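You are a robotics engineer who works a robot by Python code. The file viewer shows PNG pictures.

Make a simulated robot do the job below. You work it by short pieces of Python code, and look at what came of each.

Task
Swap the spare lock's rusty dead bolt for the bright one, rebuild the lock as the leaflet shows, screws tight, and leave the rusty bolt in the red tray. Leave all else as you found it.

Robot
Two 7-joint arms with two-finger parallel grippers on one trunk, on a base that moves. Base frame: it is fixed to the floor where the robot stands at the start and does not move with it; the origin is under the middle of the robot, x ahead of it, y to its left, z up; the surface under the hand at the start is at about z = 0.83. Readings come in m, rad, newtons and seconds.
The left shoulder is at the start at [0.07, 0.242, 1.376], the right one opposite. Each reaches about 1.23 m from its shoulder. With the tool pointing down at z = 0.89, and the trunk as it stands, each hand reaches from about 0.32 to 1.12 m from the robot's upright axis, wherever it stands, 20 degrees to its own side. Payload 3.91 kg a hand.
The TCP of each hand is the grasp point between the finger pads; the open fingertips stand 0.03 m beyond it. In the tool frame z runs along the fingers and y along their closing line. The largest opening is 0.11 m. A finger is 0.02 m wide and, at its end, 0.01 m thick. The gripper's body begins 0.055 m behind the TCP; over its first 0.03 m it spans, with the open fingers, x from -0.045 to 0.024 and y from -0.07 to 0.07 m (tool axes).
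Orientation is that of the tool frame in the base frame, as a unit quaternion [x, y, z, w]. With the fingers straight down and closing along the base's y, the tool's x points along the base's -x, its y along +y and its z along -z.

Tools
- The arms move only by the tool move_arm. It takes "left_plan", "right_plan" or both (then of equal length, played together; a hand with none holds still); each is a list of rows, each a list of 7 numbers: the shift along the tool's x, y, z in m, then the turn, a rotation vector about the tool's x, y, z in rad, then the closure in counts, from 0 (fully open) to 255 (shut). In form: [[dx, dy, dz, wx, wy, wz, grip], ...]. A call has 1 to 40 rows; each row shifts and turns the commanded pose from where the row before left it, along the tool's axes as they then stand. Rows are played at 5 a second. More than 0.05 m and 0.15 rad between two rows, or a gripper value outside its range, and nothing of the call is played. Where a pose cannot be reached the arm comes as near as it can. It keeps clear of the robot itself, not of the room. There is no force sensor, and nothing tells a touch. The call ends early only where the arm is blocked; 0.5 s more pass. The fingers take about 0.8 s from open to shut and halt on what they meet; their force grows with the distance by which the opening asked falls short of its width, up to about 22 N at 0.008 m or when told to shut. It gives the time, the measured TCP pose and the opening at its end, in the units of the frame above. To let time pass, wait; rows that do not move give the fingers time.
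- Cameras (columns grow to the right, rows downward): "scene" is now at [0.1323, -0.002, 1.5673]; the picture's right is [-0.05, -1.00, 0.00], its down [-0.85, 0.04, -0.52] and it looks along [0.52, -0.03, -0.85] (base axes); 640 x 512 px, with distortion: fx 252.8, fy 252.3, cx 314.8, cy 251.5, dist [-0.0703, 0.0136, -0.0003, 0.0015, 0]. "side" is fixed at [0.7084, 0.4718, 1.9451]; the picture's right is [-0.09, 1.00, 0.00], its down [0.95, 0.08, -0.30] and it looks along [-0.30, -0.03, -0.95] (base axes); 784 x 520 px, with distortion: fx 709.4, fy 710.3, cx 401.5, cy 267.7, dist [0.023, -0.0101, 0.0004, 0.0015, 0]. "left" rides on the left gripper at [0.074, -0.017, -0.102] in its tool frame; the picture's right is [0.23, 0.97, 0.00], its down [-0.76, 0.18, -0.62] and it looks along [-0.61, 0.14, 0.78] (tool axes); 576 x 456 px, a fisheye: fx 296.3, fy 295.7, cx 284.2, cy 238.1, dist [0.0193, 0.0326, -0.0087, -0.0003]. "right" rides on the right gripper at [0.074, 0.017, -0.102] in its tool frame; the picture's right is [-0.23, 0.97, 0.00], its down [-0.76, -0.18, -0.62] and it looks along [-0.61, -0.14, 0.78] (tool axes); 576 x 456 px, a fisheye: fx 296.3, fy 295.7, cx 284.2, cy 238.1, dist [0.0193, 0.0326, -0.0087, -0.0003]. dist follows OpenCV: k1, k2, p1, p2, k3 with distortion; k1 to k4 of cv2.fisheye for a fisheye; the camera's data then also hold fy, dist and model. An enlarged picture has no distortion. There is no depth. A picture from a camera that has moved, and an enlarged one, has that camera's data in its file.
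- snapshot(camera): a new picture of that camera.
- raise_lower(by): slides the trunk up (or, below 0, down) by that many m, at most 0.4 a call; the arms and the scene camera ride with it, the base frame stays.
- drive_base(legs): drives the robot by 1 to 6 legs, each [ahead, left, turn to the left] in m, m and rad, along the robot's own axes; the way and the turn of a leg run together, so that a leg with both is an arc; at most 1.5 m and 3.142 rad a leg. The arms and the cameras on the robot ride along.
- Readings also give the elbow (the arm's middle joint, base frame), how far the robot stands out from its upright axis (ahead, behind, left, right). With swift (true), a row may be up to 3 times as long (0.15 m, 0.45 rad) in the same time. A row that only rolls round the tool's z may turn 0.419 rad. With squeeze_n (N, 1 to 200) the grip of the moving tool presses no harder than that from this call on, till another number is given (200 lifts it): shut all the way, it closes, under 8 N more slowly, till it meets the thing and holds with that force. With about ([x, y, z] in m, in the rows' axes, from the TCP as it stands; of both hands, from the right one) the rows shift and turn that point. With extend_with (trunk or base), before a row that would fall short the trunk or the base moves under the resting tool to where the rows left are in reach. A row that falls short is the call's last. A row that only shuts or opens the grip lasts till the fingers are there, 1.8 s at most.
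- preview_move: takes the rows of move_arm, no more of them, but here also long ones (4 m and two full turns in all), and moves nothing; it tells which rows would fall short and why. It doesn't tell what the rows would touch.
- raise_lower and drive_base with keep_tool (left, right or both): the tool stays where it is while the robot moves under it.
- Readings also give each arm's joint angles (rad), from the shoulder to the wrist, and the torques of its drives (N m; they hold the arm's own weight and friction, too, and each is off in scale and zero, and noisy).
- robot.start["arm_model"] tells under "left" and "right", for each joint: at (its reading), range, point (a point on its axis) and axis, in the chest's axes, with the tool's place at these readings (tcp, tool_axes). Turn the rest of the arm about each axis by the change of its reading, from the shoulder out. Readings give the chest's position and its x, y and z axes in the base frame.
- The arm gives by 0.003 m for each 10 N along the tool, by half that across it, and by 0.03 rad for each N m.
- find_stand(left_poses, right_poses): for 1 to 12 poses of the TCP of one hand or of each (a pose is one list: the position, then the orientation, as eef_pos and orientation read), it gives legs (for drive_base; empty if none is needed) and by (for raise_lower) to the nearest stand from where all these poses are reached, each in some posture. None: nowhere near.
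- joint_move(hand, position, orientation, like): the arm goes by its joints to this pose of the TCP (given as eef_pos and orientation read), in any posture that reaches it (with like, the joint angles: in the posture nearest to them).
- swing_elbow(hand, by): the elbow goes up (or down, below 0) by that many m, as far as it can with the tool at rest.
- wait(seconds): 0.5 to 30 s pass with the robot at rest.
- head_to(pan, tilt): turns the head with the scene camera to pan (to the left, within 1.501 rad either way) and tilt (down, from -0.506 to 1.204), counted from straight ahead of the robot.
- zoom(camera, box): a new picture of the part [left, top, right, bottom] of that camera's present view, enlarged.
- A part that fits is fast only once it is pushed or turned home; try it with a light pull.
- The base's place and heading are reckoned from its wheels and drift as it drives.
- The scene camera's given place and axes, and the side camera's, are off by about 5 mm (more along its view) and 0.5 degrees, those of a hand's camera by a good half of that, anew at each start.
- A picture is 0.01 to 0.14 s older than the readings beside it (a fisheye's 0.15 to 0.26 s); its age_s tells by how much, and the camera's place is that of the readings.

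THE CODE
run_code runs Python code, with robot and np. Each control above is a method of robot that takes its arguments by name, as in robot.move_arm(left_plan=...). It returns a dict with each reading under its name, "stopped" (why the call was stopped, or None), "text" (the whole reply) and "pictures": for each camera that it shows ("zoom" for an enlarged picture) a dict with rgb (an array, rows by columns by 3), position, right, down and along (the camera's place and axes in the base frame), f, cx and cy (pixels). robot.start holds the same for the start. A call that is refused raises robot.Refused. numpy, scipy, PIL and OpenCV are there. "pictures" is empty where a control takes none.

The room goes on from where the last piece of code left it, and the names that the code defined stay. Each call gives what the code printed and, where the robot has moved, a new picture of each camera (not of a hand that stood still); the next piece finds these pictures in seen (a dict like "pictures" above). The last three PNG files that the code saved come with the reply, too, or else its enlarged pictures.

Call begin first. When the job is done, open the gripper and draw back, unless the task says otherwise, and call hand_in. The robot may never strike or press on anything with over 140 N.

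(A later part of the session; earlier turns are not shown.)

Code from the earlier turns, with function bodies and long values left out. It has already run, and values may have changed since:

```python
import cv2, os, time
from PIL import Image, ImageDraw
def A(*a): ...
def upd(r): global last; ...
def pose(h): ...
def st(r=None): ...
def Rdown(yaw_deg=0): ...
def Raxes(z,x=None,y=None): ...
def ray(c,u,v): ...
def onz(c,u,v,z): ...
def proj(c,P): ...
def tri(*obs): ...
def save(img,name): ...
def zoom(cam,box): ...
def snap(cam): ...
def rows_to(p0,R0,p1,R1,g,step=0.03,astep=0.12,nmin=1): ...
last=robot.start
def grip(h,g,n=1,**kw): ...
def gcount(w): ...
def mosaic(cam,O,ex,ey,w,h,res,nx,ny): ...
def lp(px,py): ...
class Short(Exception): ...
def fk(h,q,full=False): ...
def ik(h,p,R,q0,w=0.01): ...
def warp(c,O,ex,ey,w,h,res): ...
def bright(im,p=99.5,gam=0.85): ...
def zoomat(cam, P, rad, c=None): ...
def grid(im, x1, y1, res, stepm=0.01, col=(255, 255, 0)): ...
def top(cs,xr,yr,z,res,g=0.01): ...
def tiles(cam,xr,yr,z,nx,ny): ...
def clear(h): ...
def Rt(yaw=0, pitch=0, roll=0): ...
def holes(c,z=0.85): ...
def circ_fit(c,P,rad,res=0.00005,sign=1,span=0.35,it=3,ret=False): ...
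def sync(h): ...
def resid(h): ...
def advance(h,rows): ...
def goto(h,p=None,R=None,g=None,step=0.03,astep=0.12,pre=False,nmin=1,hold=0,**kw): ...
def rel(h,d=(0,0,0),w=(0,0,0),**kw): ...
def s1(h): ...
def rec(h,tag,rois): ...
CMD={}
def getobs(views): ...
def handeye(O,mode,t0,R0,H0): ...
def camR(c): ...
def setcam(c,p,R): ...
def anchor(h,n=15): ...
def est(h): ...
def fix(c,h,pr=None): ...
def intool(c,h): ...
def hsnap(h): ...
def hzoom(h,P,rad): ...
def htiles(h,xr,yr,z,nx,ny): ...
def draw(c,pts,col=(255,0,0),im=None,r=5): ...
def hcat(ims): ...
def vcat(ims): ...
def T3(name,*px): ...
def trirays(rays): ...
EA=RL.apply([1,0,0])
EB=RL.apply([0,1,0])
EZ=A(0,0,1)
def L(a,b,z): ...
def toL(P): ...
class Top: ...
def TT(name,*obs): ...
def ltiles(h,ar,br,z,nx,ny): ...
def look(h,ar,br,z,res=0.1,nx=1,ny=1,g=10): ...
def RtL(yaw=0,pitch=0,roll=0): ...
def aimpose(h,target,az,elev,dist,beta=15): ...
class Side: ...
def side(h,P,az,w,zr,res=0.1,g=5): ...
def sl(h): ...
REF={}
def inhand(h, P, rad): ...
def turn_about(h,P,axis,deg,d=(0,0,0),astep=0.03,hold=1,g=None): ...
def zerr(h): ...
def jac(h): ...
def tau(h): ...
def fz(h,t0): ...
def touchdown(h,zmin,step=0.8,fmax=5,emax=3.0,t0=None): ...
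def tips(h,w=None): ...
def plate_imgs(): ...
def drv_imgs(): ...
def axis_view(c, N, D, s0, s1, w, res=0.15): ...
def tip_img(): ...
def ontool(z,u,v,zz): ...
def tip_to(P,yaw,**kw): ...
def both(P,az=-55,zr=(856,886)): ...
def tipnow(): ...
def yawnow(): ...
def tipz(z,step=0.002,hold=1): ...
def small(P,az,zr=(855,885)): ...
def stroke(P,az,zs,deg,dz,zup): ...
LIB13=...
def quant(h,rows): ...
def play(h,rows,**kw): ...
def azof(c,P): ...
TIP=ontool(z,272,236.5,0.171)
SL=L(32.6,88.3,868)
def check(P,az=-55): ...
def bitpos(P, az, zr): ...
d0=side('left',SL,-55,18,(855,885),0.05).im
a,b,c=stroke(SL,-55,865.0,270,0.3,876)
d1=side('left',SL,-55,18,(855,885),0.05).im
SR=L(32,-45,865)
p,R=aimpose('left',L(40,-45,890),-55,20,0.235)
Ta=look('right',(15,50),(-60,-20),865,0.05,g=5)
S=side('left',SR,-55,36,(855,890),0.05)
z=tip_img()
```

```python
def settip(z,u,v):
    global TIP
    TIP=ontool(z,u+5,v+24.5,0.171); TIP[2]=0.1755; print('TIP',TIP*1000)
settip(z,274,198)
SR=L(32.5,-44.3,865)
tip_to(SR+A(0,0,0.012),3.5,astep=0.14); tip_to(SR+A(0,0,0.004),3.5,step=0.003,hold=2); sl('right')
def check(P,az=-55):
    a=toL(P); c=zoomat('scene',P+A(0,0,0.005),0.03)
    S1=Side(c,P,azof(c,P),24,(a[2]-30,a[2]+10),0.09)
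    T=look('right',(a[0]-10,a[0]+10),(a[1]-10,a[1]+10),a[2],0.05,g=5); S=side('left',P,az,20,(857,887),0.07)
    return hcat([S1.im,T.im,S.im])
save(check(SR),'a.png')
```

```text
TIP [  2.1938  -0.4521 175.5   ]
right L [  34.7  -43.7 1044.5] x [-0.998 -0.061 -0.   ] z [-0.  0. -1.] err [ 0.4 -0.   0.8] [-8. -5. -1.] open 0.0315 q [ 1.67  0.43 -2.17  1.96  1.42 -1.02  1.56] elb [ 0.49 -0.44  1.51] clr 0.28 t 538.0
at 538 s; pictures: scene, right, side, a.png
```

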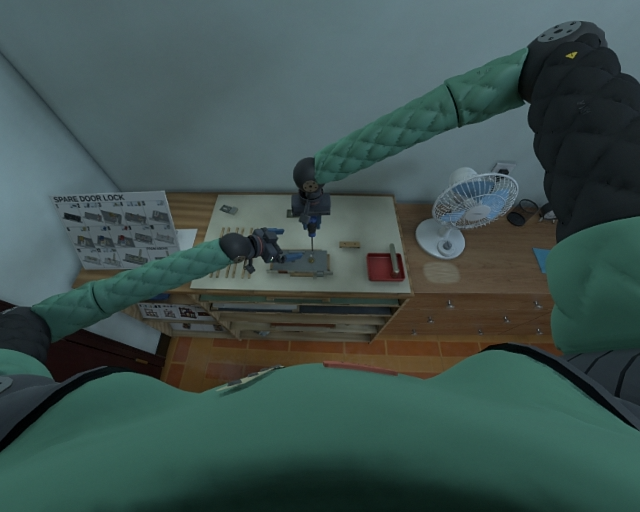

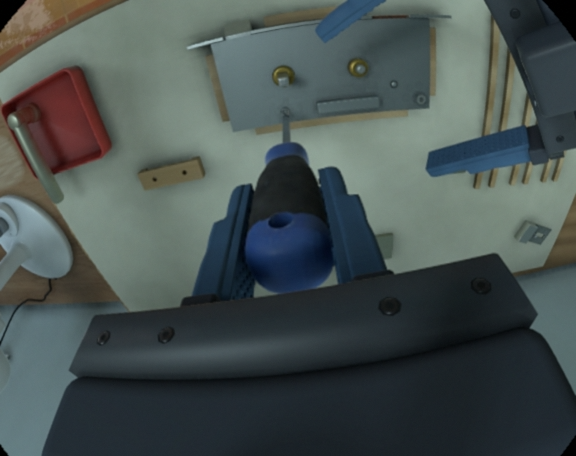

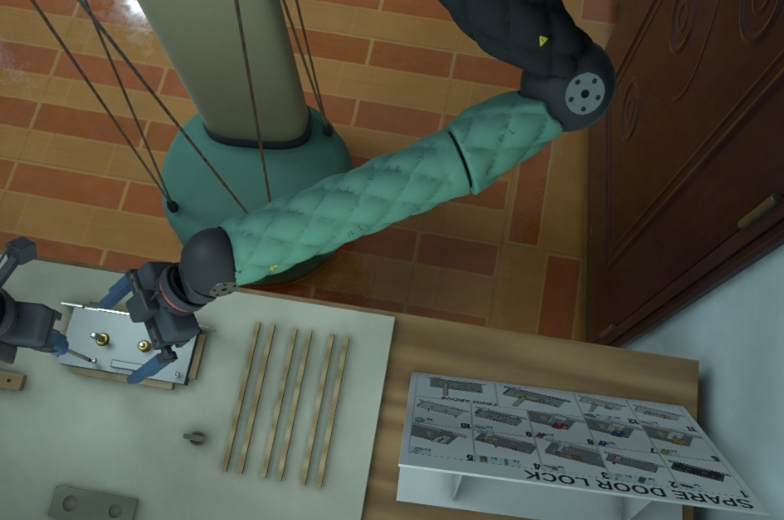

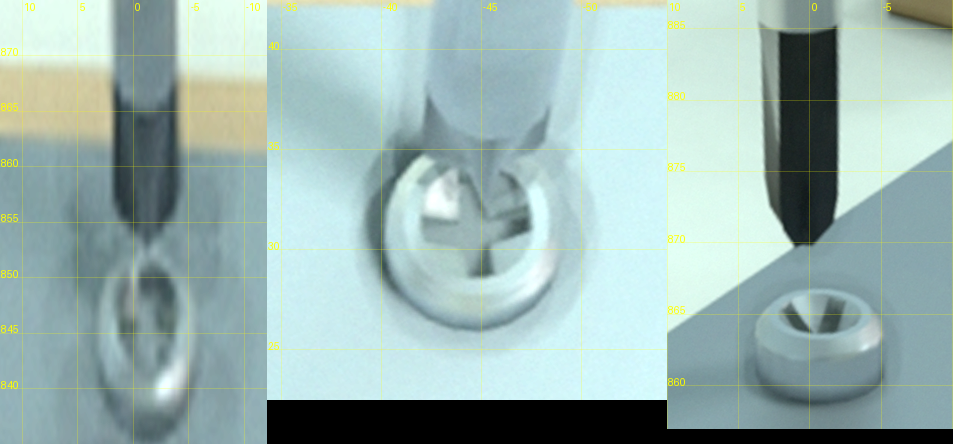

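```python
rel('right',EA*-0.0016,hold=1)
def unscrew(P,zs,zb,degs,az=-55):
    ims=[]
    for deg in degs:
        tipz(zs); x,z,im=bitpos(P,az,(855,890)); e=zerr('right'); print('seat x,z',x,z,'expect',round(zb,1),'err',round(e,1))
        if z is None or abs(z-zb)>1.1 or e<0.8:
            ims.append(im); tipz(zs+12); print('NOT SEATED'); break
        dz=deg/360*0.8
        turn_about('right',tipnow(),EZ,deg,d=[0,0,dz/1000],astep=0.12); zs+=dz; zb+=dz
        tipz(zs+12,hold=1); turn_about('right',tipnow(),EZ,-270,astep=0.14,hold=2); ims.append(small(P,az))
    sl('right'); save(vcat([hcat(ims),check(P,az)]),'a.png'); return zs,zb
zs,zb=unscrew(SR,859.7,877.0,[216.5])
```

```text
seat x,z -0.7300000000000004 876.7 expect 877.0 err 2.7
right L [  32.7  -45.7 1047.6] x [-0.643  0.766 -0.   ] z [ 0.  0. -1.] err [ 1.1 -0.3  0.6] [ 3. -3.  2.] open 0.0315 q [ 1.42  0.54 -1.87  1.96  1.29 -1.28  2.43] elb [ 0.46 -0.49  1.4 ] clr 0.20 t 555.6
at 556 s; pictures: scene, right, side, a.png
```

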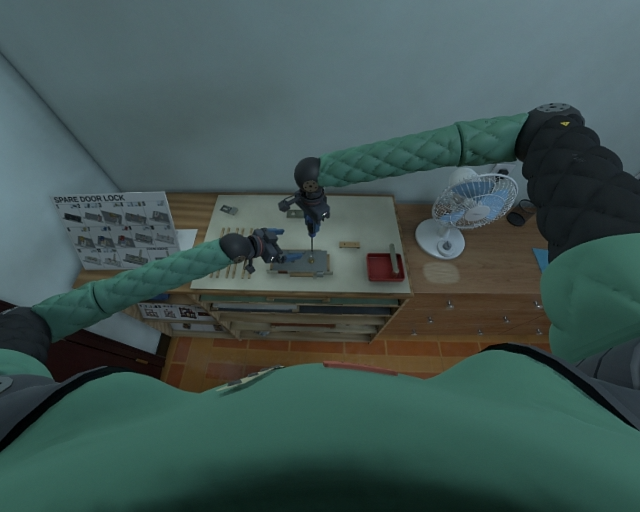

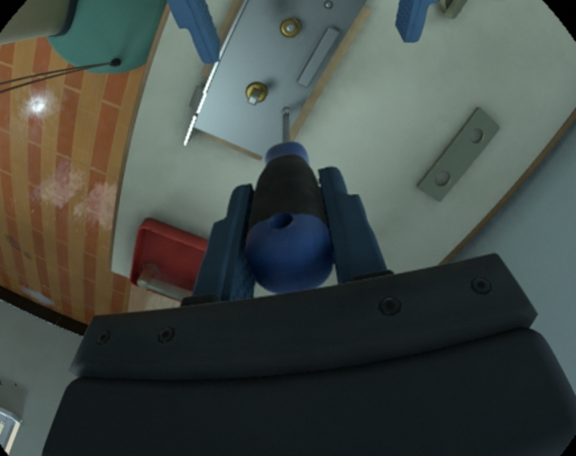

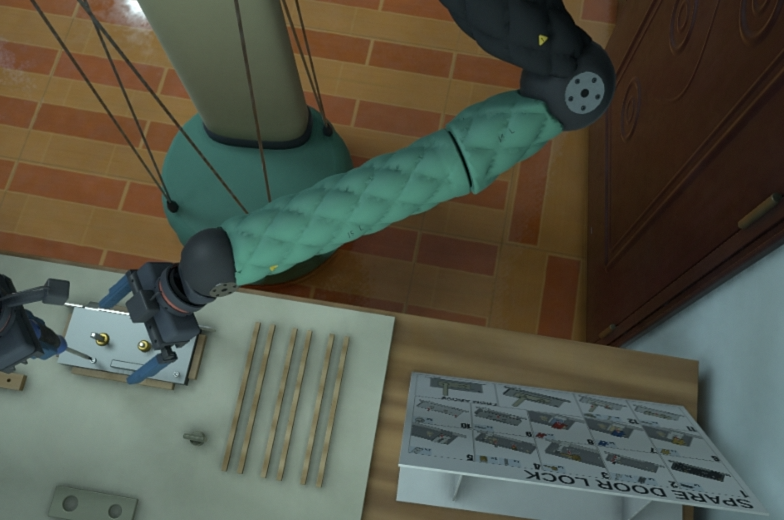

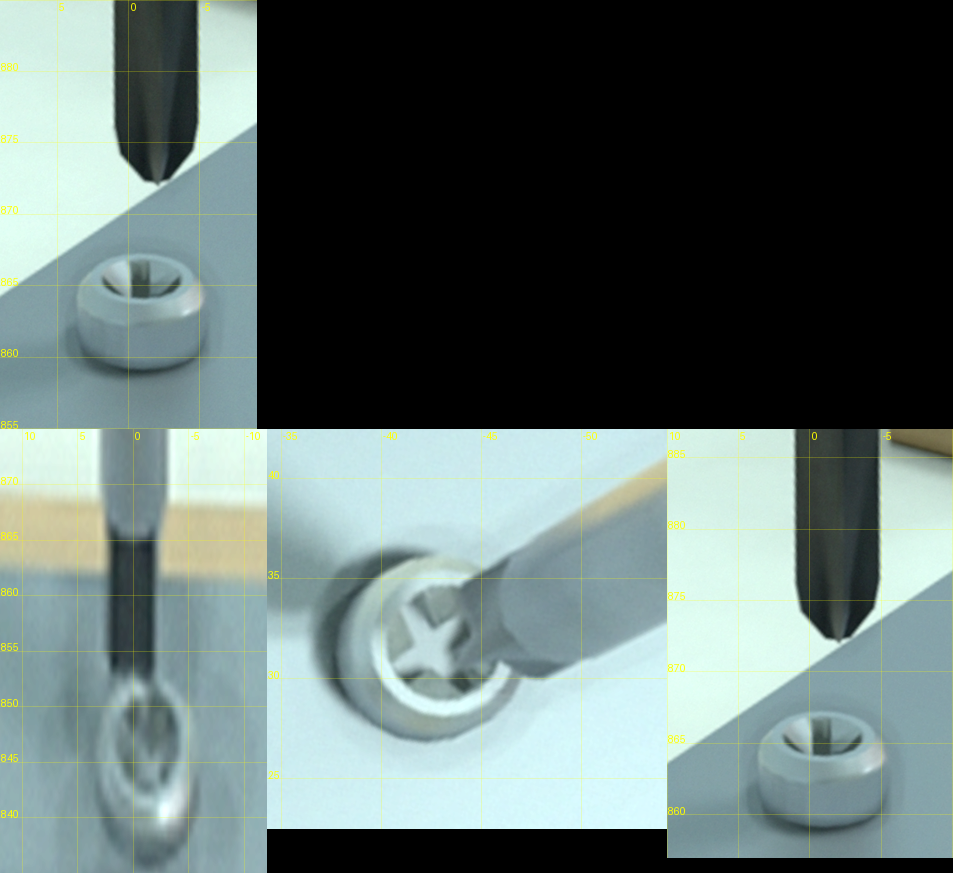

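```python
rel('right',EA*0.0017-EB*0.001,hold=1)
zs,zb=unscrew(SR,zs,zb-0.2,[270]*5)
```

```text
seat x,z -0.8350000000000009 877.61 expect 877.3 err 1.8
seat x,z -0.8000000000000007 878.17 expect 877.9 err 1.9
seat x,z -0.7650000000000006 878.8 expect 878.5 err 2.5
seat x,z -0.6600000000000001 878.94 expect 879.1 err 1.6
seat x,z -0.8000000000000007 880.06 expect 879.7 err 2.2
right L [  34.2  -46.9 1050.6] x [-0.643  0.766 -0.   ] z [ 0.  0. -1.] err [0.1 1.1 1.9] [ -8. -10.  11.] open 0.0315 q [ 1.48  0.53 -1.91  1.97  1.31 -1.25  2.44] elb [ 0.47 -0.49  1.41] clr 0.21 t 653.6
at 654 s; pictures: scene, right, side, a.png
```

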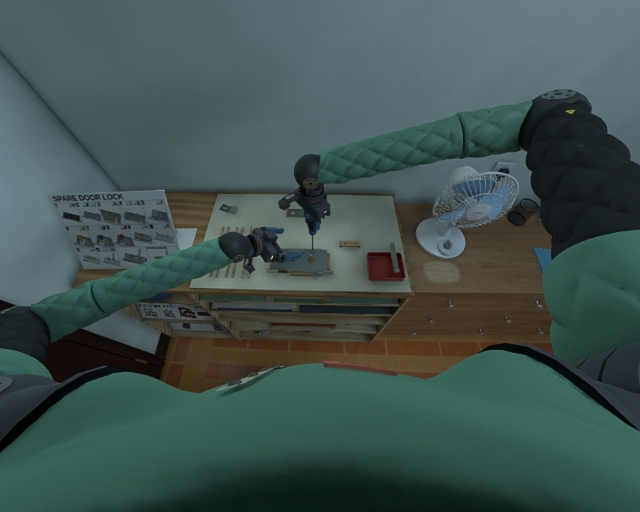

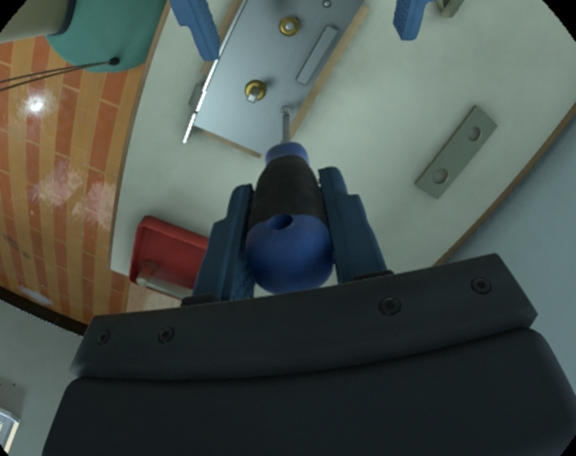

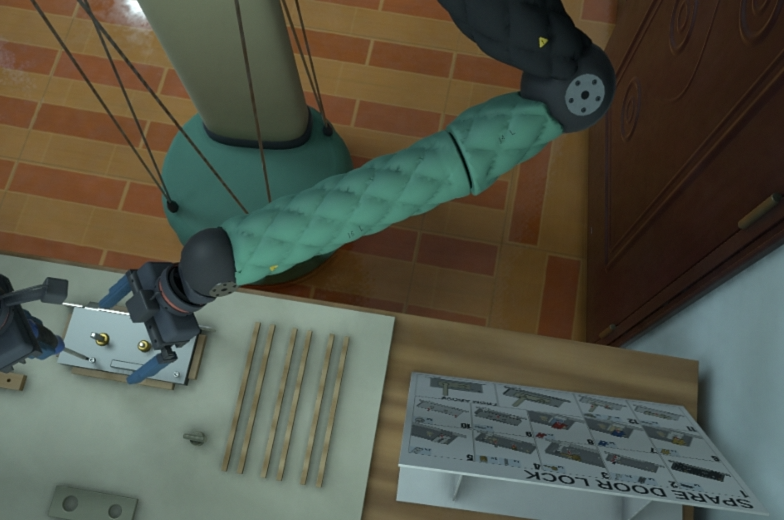

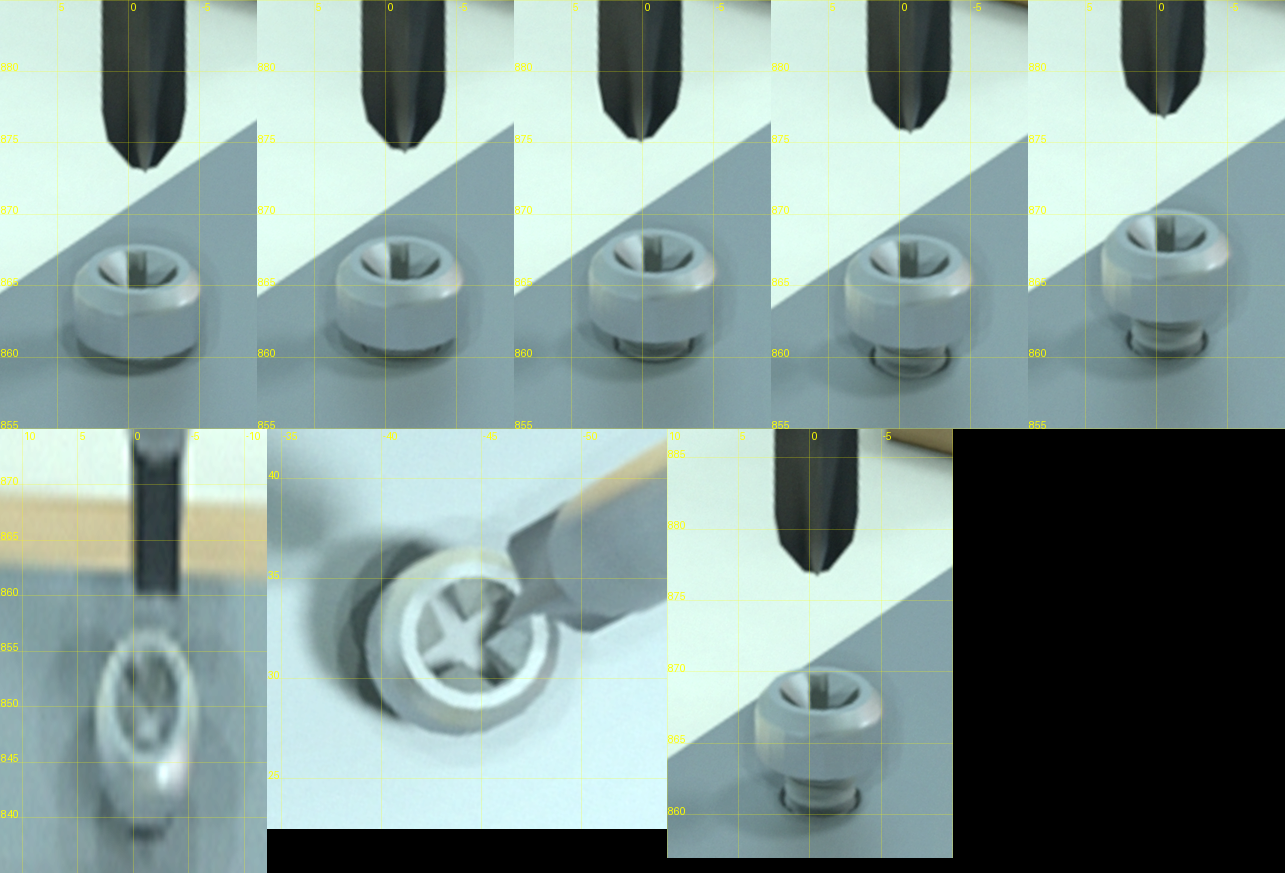

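```python
LIB13=LIB13.replace("as_rotvec(),4)","as_rotvec(),3)").split('_play0=play')[0]; exec(LIB13)
rel('right',-EA*0.0004+EB*0.0006,hold=1)
zs,zb=unscrew(SR,zs+0.3,zb,[270])
a=np.array(Image.open('a.png'))
zs,zb=unscrew(SR,zs+0.2,zb-0.3,[270])
b=np.array(Image.open('a.png'))
save(hcat([a[:429,:257],b[:429,:257],b[429:]]),'a.png')
```

```text
seat x,z -0.45000000000000107 881.81 expect 880.3 err 1.2
NOT SEATED
right L [  33.8  -46.3 1050.9] x [-0.643  0.766 -0.   ] z [ 0.  0. -1.] err [0.6 0.9 0.6] [-6. -4. 12.] open 0.0315 q [ 1.48  0.53 -1.92  1.97  1.32 -1.25  2.43] elb [ 0.47 -0.49  1.42] clr 0.21 t 657.6
seat x,z -0.6950000000000003 882.02 expect 880.0 err 2.3
NOT SEATED
right L [  33.8  -46.3 1051.1] x [-0.643  0.766 -0.   ] z [ 0.  0. -1.] err [-0.1  0.4  0.5] [-3. -3. 12.] open 0.0315 q [ 1.47  0.53 -1.91  1.97  1.32 -1.25  2.43] elb [ 0.47 -0.49  1.41] clr 0.20 t 660.8
at 661 s; pictures: scene, side, a.png
```

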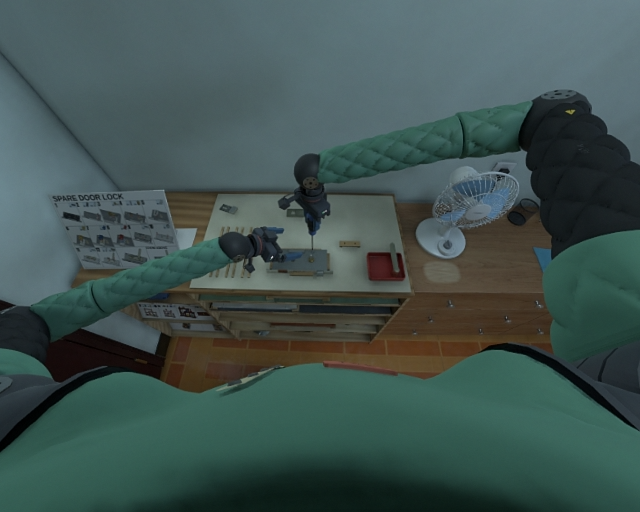

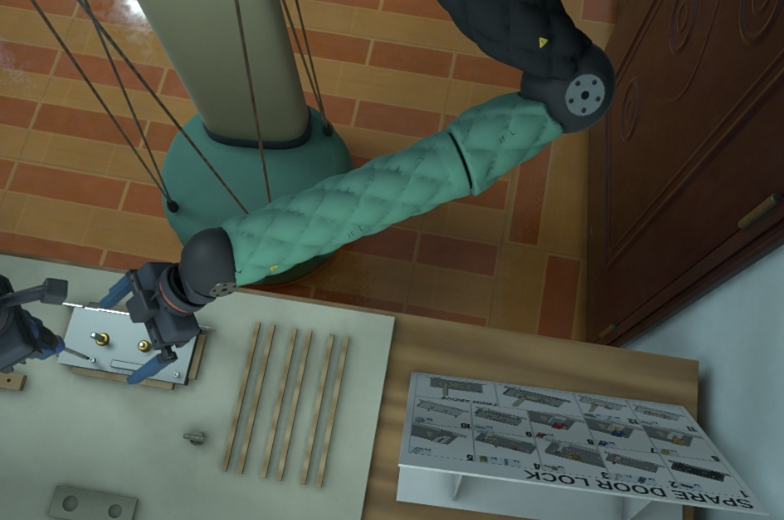

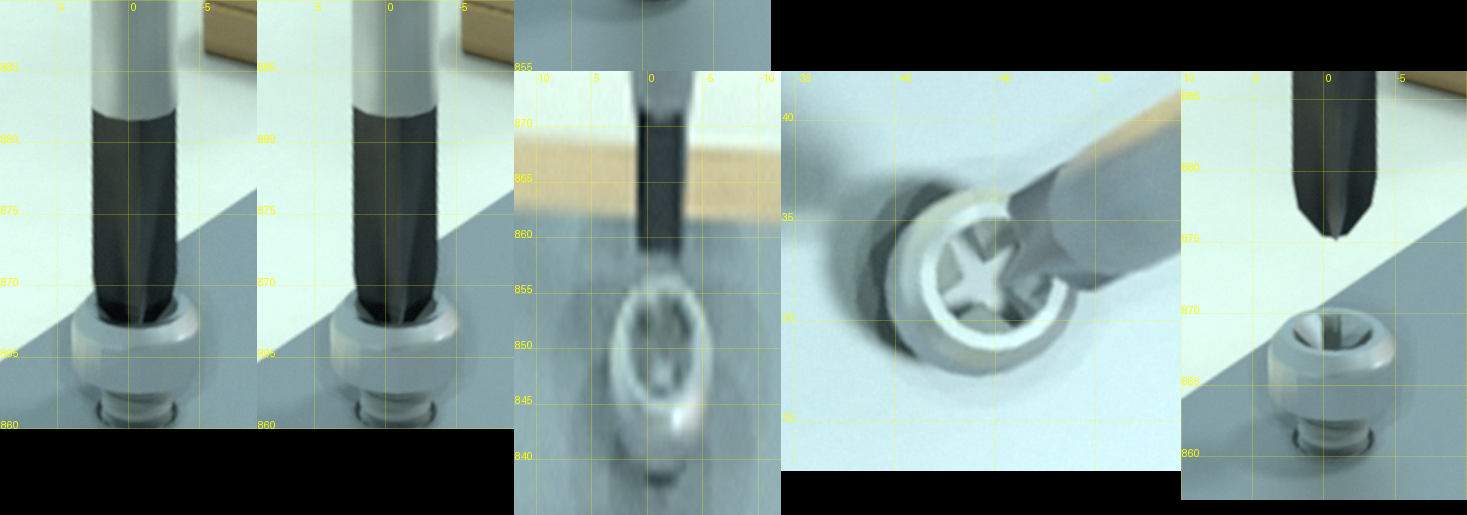

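```python
turn_about('right',tipnow(),EZ,-7,hold=1)
zs,zb=unscrew(SR,863.2,880.6,[270])
a=np.array(Image.open('a.png'))
save(hcat([a[:429,:257],a[429:]]),'a.png')
```

```text
seat x,z -0.6600000000000001 881.39 expect 880.6 err 2.9
right L [  33.6  -46.6 1051.3] x [-0.545  0.839  0.   ] z [ 0.  0. -1.] err [1.6 0.5 0.8] [-4. -0. 16.] open 0.0315 q [ 1.5   0.53 -1.94  1.97  1.34 -1.23  2.56] elb [ 0.47 -0.49  1.42] clr 0.21 t 681.3
at 681 s; pictures: scene, right, side, a.png
```

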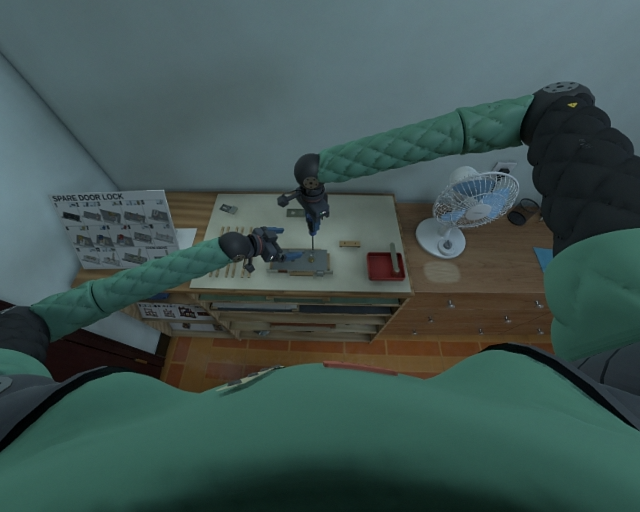

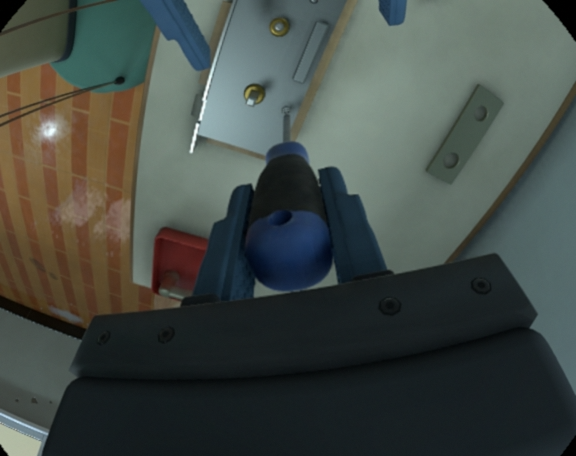

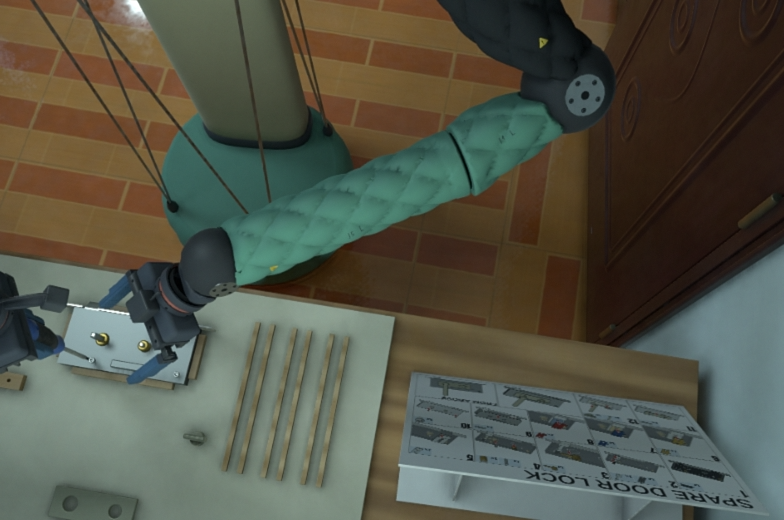

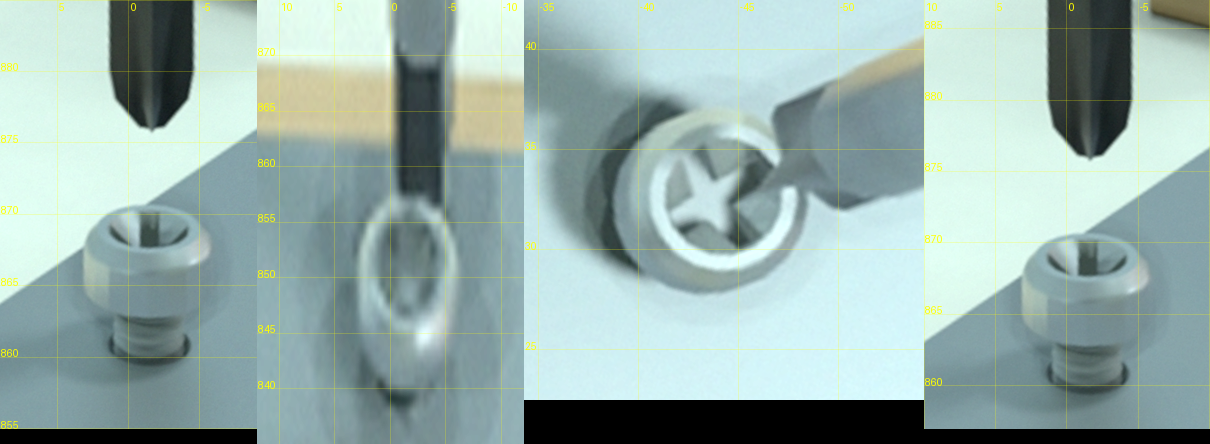

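```python
tipz(930,step=0.01)
tip_to(L(-20,-230,930),20,astep=0.14); sl('right'); tip_to(L(-20,-230,935),20); tip_to(L(-20,-230,930),20); anchor('right',4)
goto('left',L(10,70,1000),RtL(-80,20)); 
goto('left',L(32.6,88.3,925),RtL(-90),g=gcount(0.022),hold=2); sl('left')
def screwpics(P):
    a=toL(P); T=look('left',(a[0]-20,a[0]+20),(a[1]-20,a[1]+20),a[2],0.07,g=5)
    c=zoomat('scene',P+A(0,0,0.01),0.04); S1=Side(c,P,azof(c,P),40,(a[2]-30,a[2]+20),0.09)
    return T,S1
T,S1=screwpics(L(32.6,88.3,868)); save(hcat([T.im,S1.im]),'a.png')
```

```text
right L [ -18.1 -228.8 1105.5] x [-0.94  -0.342 -0.   ] z [ 0.  0. -1.] err [1.5 0.9 0.9] [-1. -4. 10.] open 0.0315 q [ 1.69  0.89 -2.09  2.24  1.34 -1.19  1.1 ] elb [ 0.36 -0.64  1.5 ] clr 0.23 t 686.3
anchor right [ 1.6  0.2  1.1 -3.5 -3.9  9.7]
left L [ 32.6  88.3 925. ] x [-0.  1. -0.] z [ 0. -0. -1.] err [-1.1 -0.1 -0.3] [-1. -4.  7.] open 0.0221 q [ 1.03  0.7  -1.59  1.87  1.04 -1.35 -0.4 ] elb [0.36 0.56 1.24] clr 0.19 t 691.5
at 692 s; pictures: scene, right, left, side, a.png
```

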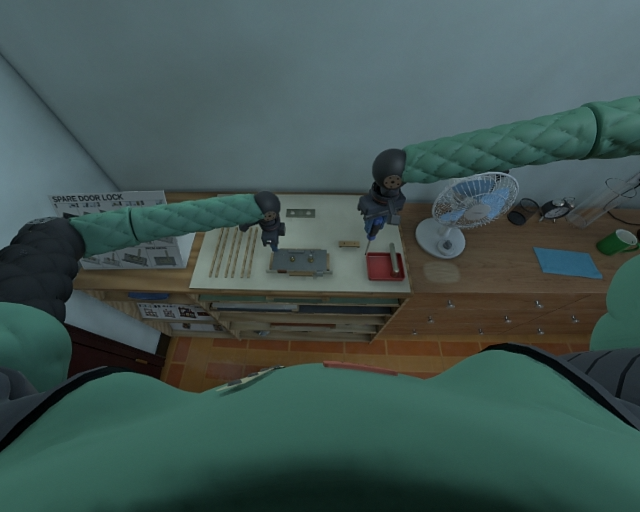

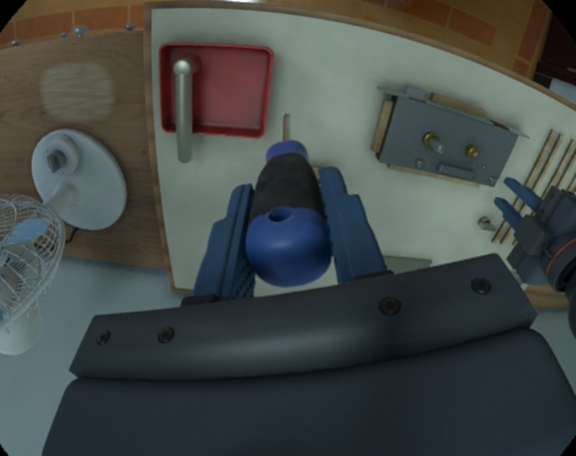

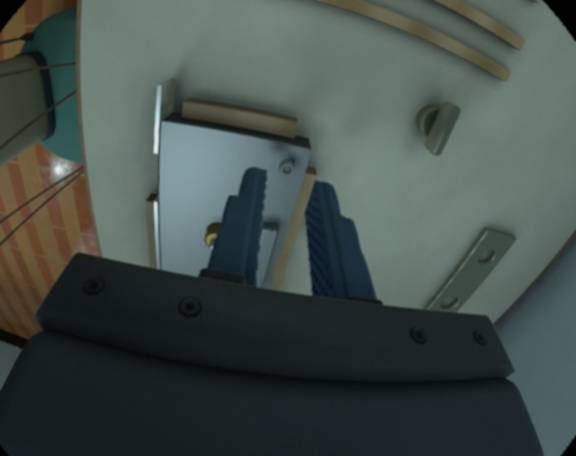

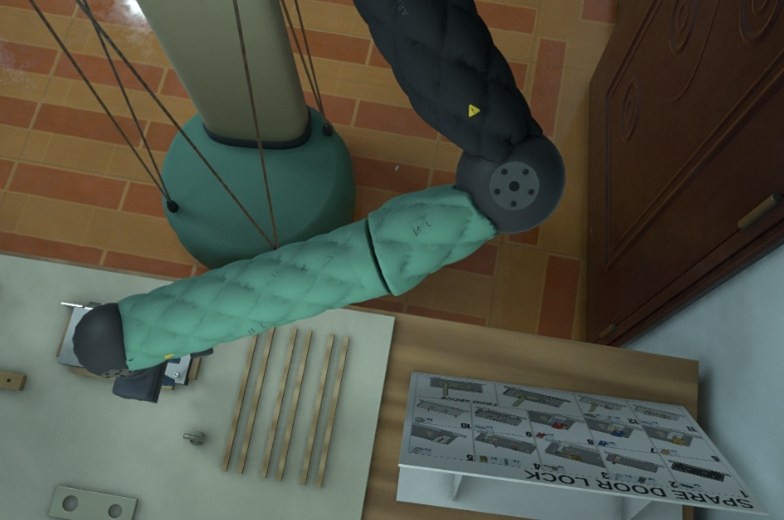

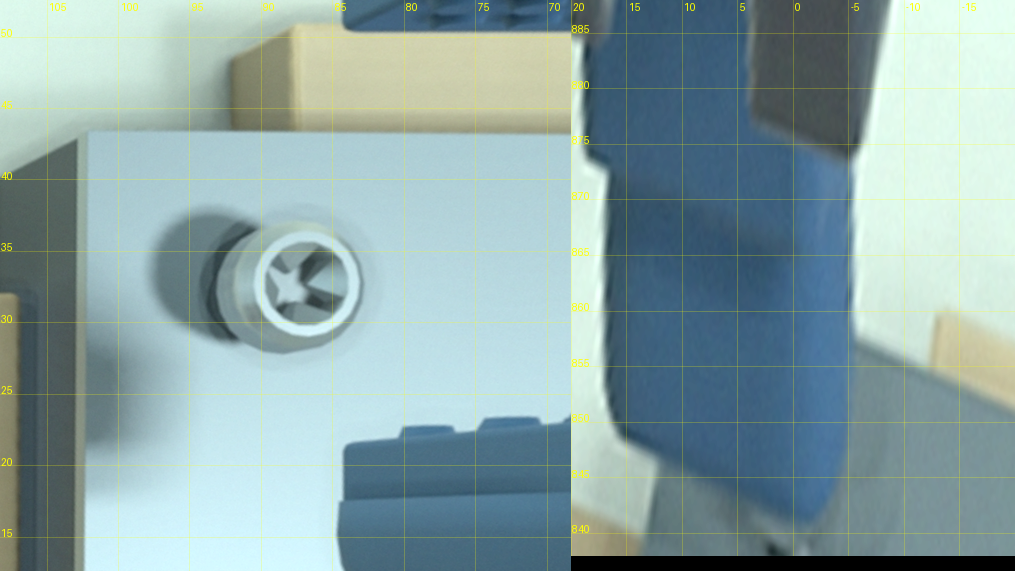

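```python
goto('left',L(32.7,87.4,905),g=gcount(0.018),step=0.005)
goto('left',L(32.7,87.4,893.8),step=0.003,hold=2); sl('left')
def scr_img(): return inhand('left',A(0,0,0.03),0.014)
z0=scr_img()
grip('left',255,n=3,squeeze_n=7); sl('left'); z1=scr_img()
rel('left',[0,0,0.003],step=0.001,hold=1); z2=scr_img()
save(hcat([draw(z,[[0,0,0.0247],[0,0,0.032]]) for z in (z0,z1,z2)]),'a.png')
```

```text
left L [ 32.7  87.4 893.8] x [-0.  1. -0.] z [ 0. -0. -1.] err [ 0.6 -1.7 -0.6] [-1. -1. -3.] open 0.0183 q [ 1.    0.68 -1.6   1.82  1.02 -1.32 -0.43] elb [0.36 0.55 1.23] clr 0.19 t 694.4
opening 0.0084
left L [ 32.7  87.4 893.8] x [-0.  1. -0.] z [ 0. -0. -1.] err [ 0.1 -1.7 -0.2] [ 0.  3. -3.] open 0.0084 q [ 1.    0.68 -1.6   1.82  1.02 -1.32 -0.43] elb [0.36 0.55 1.23] clr 0.19 t 696.3
at 697 s; pictures: scene, left, side, a.png
```

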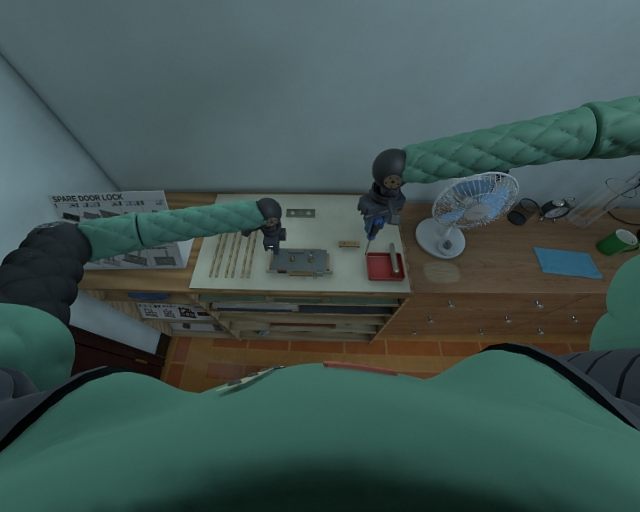

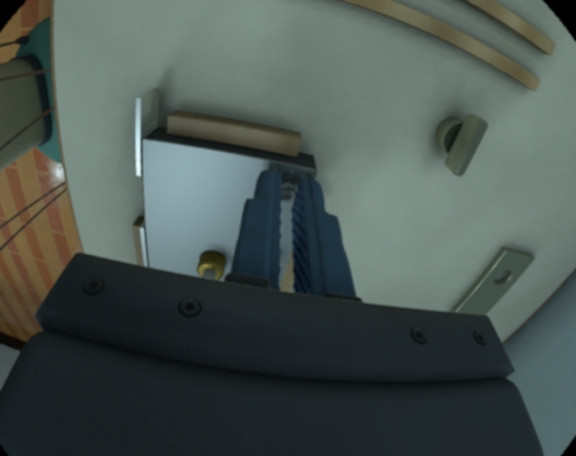

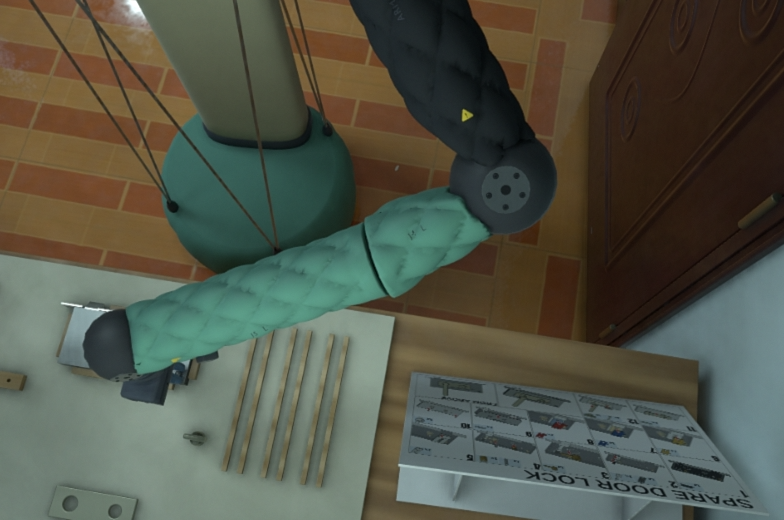

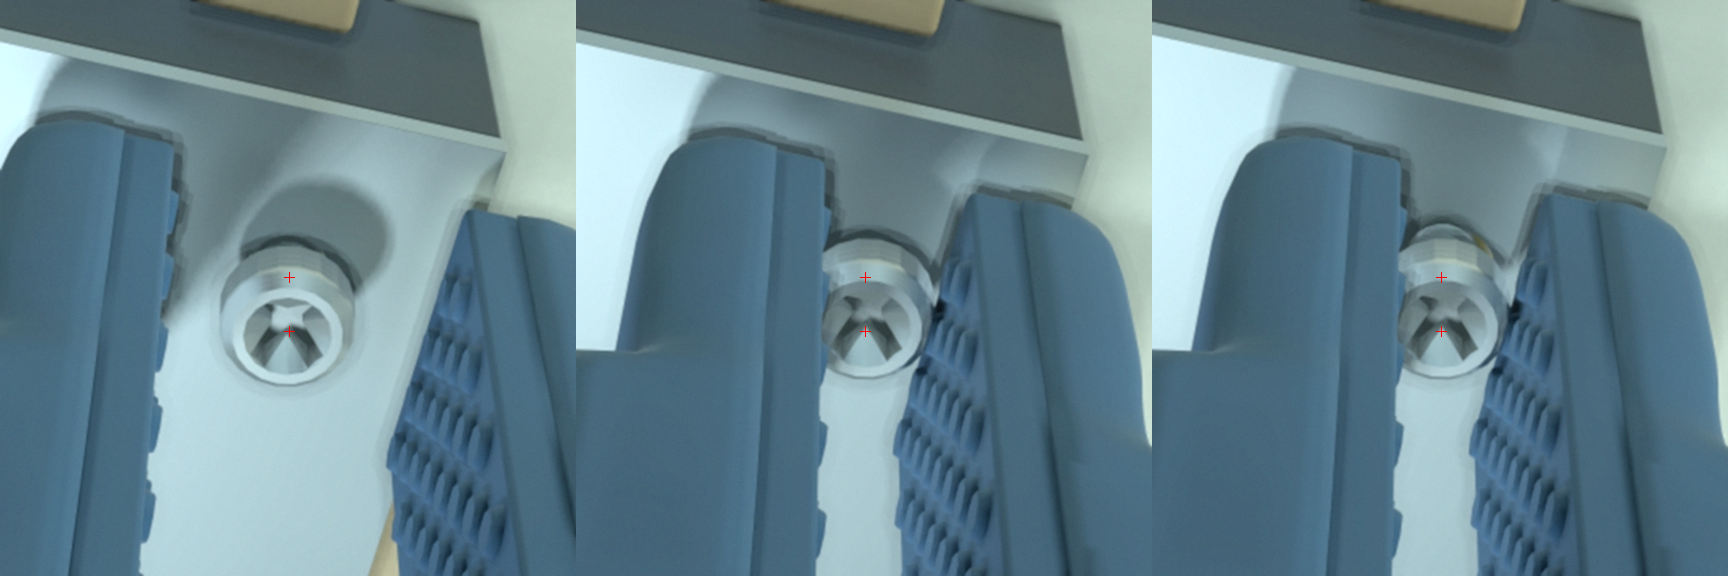

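```python
goto('left',L(32.7,87.4,907.8),step=0.003,hold=2)
REF['scrL_pose']=(L(32.7,87.4,893.8),RtL(-90))
def scr_img2(): return inhand('left',A(0,0,0.036),0.017)
REF['scr_hole']=scr_img2(); REF['scr_in']=scr_img()
H1=A(0.5943,-0.1476,0.8505); H2=A(0.5911,-0.1878,0.8505); print(toL(H1),toL(H2))
goto('left',L(32.7,87.4,945),step=0.01)
tip_to(L(-70,-300,950),20); sl('right')
goto('left',H1+A(0,0,0.095),step=0.025); goto('left',H1+A(0,0,0.047),step=0.008,hold=2); sl('left')
z=scr_img2()
save(hcat([draw(zz,[[0,0,0.0247],[0,0,0.046]]) for zz in (REF['scr_hole'],z)]),'a.png')
```

```text
[  82.6533 -169.417   850.5   ] [  82.6876 -209.7442  850.5   ]
right L [ -68.2 -298.8 1125.5] x [-0.94  -0.342  0.   ] z [ 0. -0. -1.] err [1.2 1.  0.4] [-1. -2.  4.] open 0.0315 q [ 1.72  1.09 -2.11  2.38  1.3  -1.24  1.04] elb [ 0.27 -0.71  1.49] clr 0.24 t 701.1
left L [  82.7 -169.4  897.5] x [-0.  1. -0.] z [ 0. -0. -1.] err [ 0.6  0.7 -0.8] [-2. -3. -3.] open 0.0084 q [ 1.02  0.23 -1.59  1.53  1.03 -1.4  -0.3 ] elb [0.45 0.33 1.19] clr 0.22 t 705.7
at 706 s; pictures: scene, right, left, side, a.png
```

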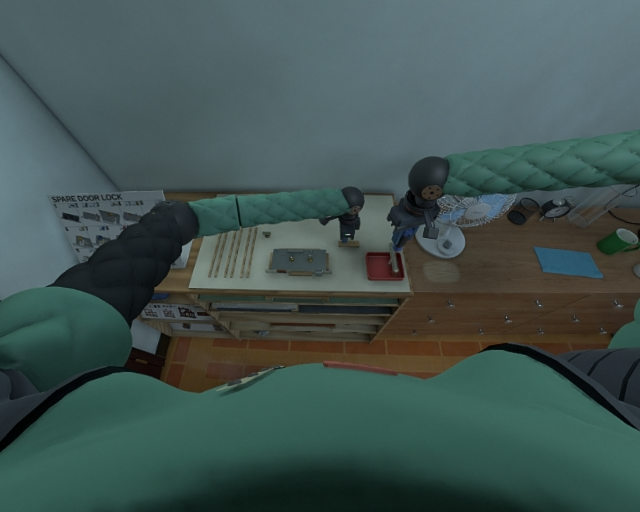

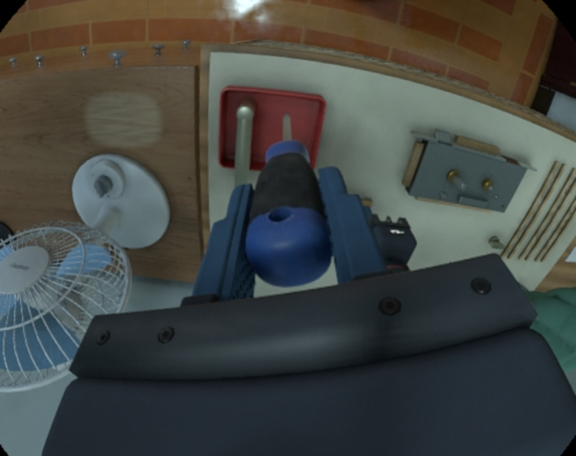

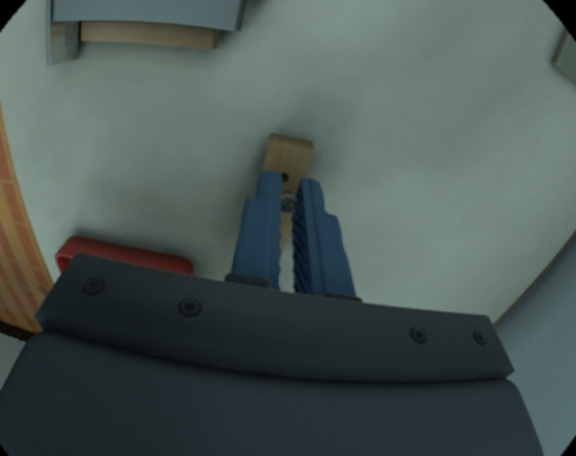

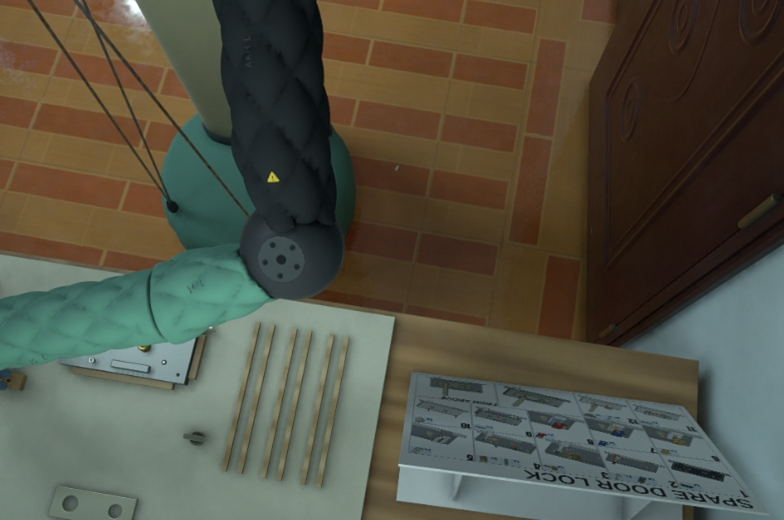

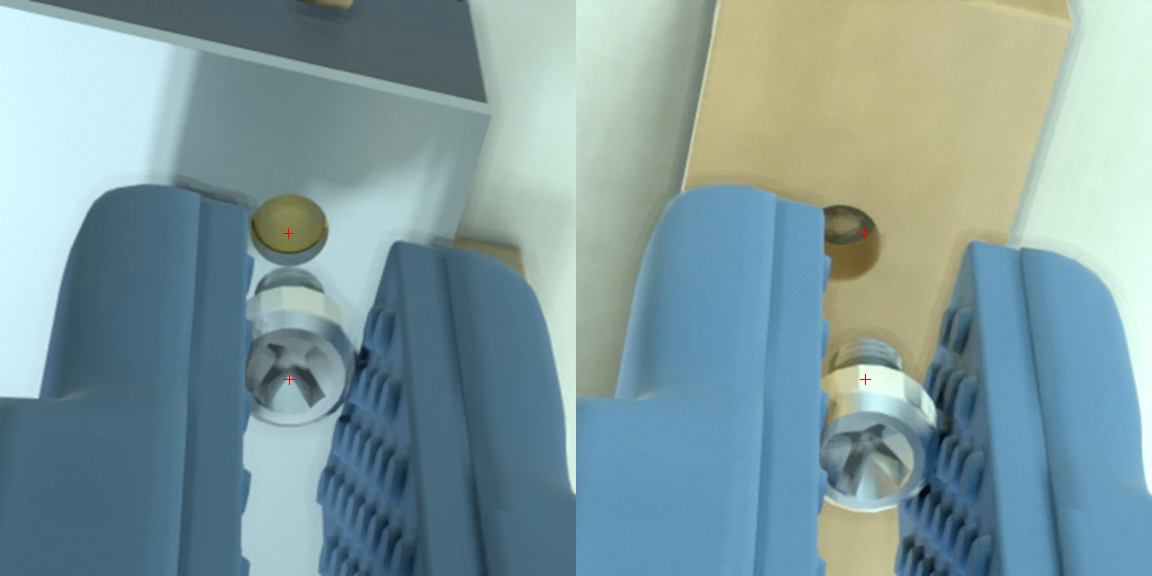

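```python
def scr_img3(): return inhand('left',A(0,0,0.024),0.016)
za=scr_img3(); upd(robot.wait(seconds=1)); zb_=scr_img3(); print(last['left_opening'])
save(hcat([draw(zz,[[0,0,0.0247],[0,0,0.0147]]) for zz in (REF['scr_in'],za,zb_)]),'a.png')
print([ (z['f']) for z in (REF['scr_in'],za)])
c=zoomat('right',CMD['left'][0]-A(0,0,0.02),0.04); save(bright(c['rgb']),'b.png')
```

```text
0.0084
[2148.7, 2148.7]
at 707 s; pictures: scene, side, a.png, b.png
```

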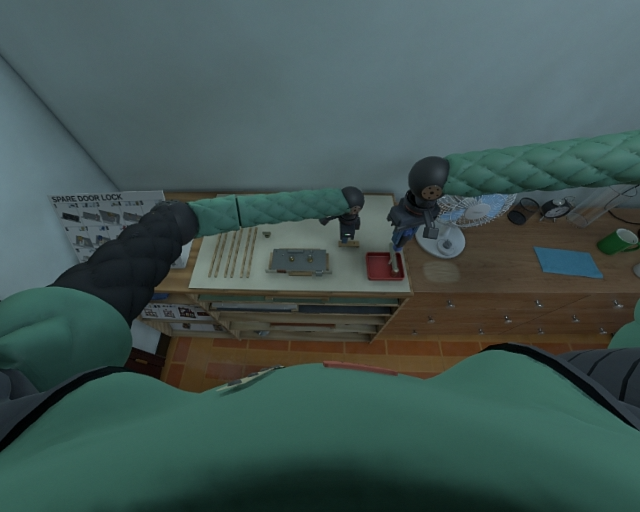

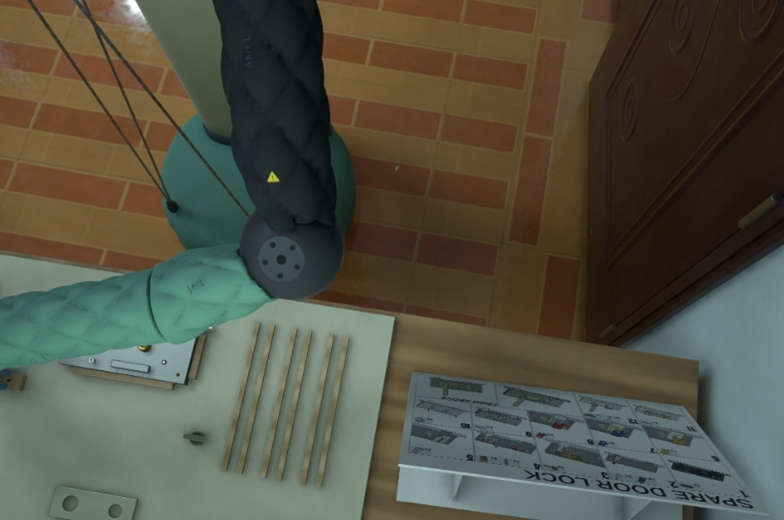

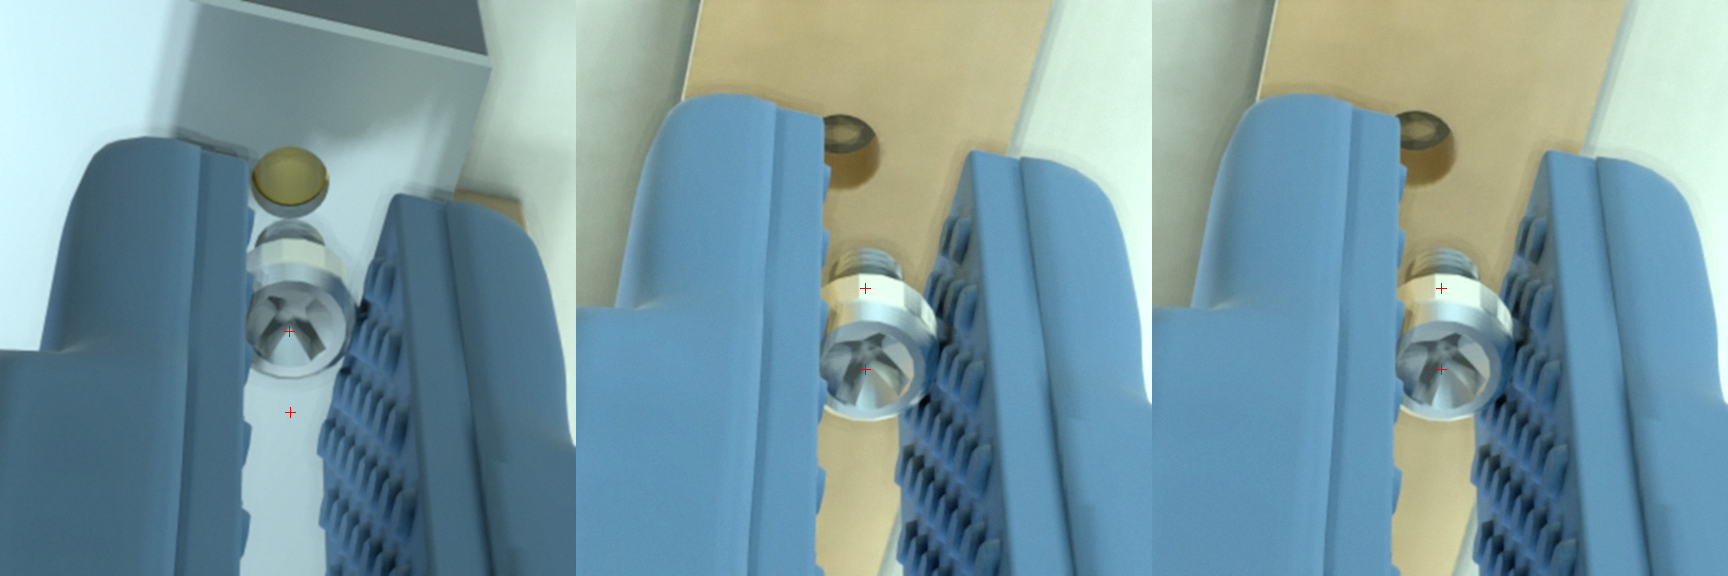

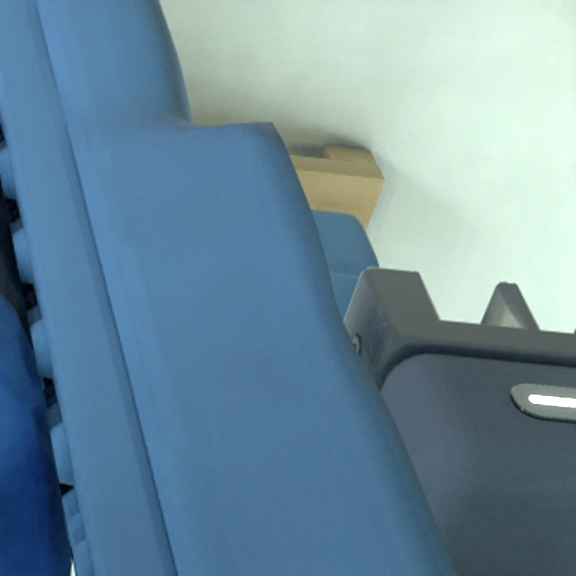

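```python
def toolview(z,zz,xr=(-12,8),yr=(-10,10),res=0.03):
    # flat view in the tool frame at depth zz (m); up=+x, right=+y
    im,m=warp(z,A(xr[1]/1000,yr[0]/1000,zz),A(0,1,0),A(-1,0,0),(yr[1]-yr[0])/1000,(xr[1]-xr[0])/1000,res/1000)
    return grid(bright(im),xr[1]/1000,-yr[0]/1000,res/1000,0.002)
save(hcat([toolview(REF['scr_in'],0.0247),toolview(za,0.0247)]),'a.png')
```

```text
at 707 s; pictures: a.png
```

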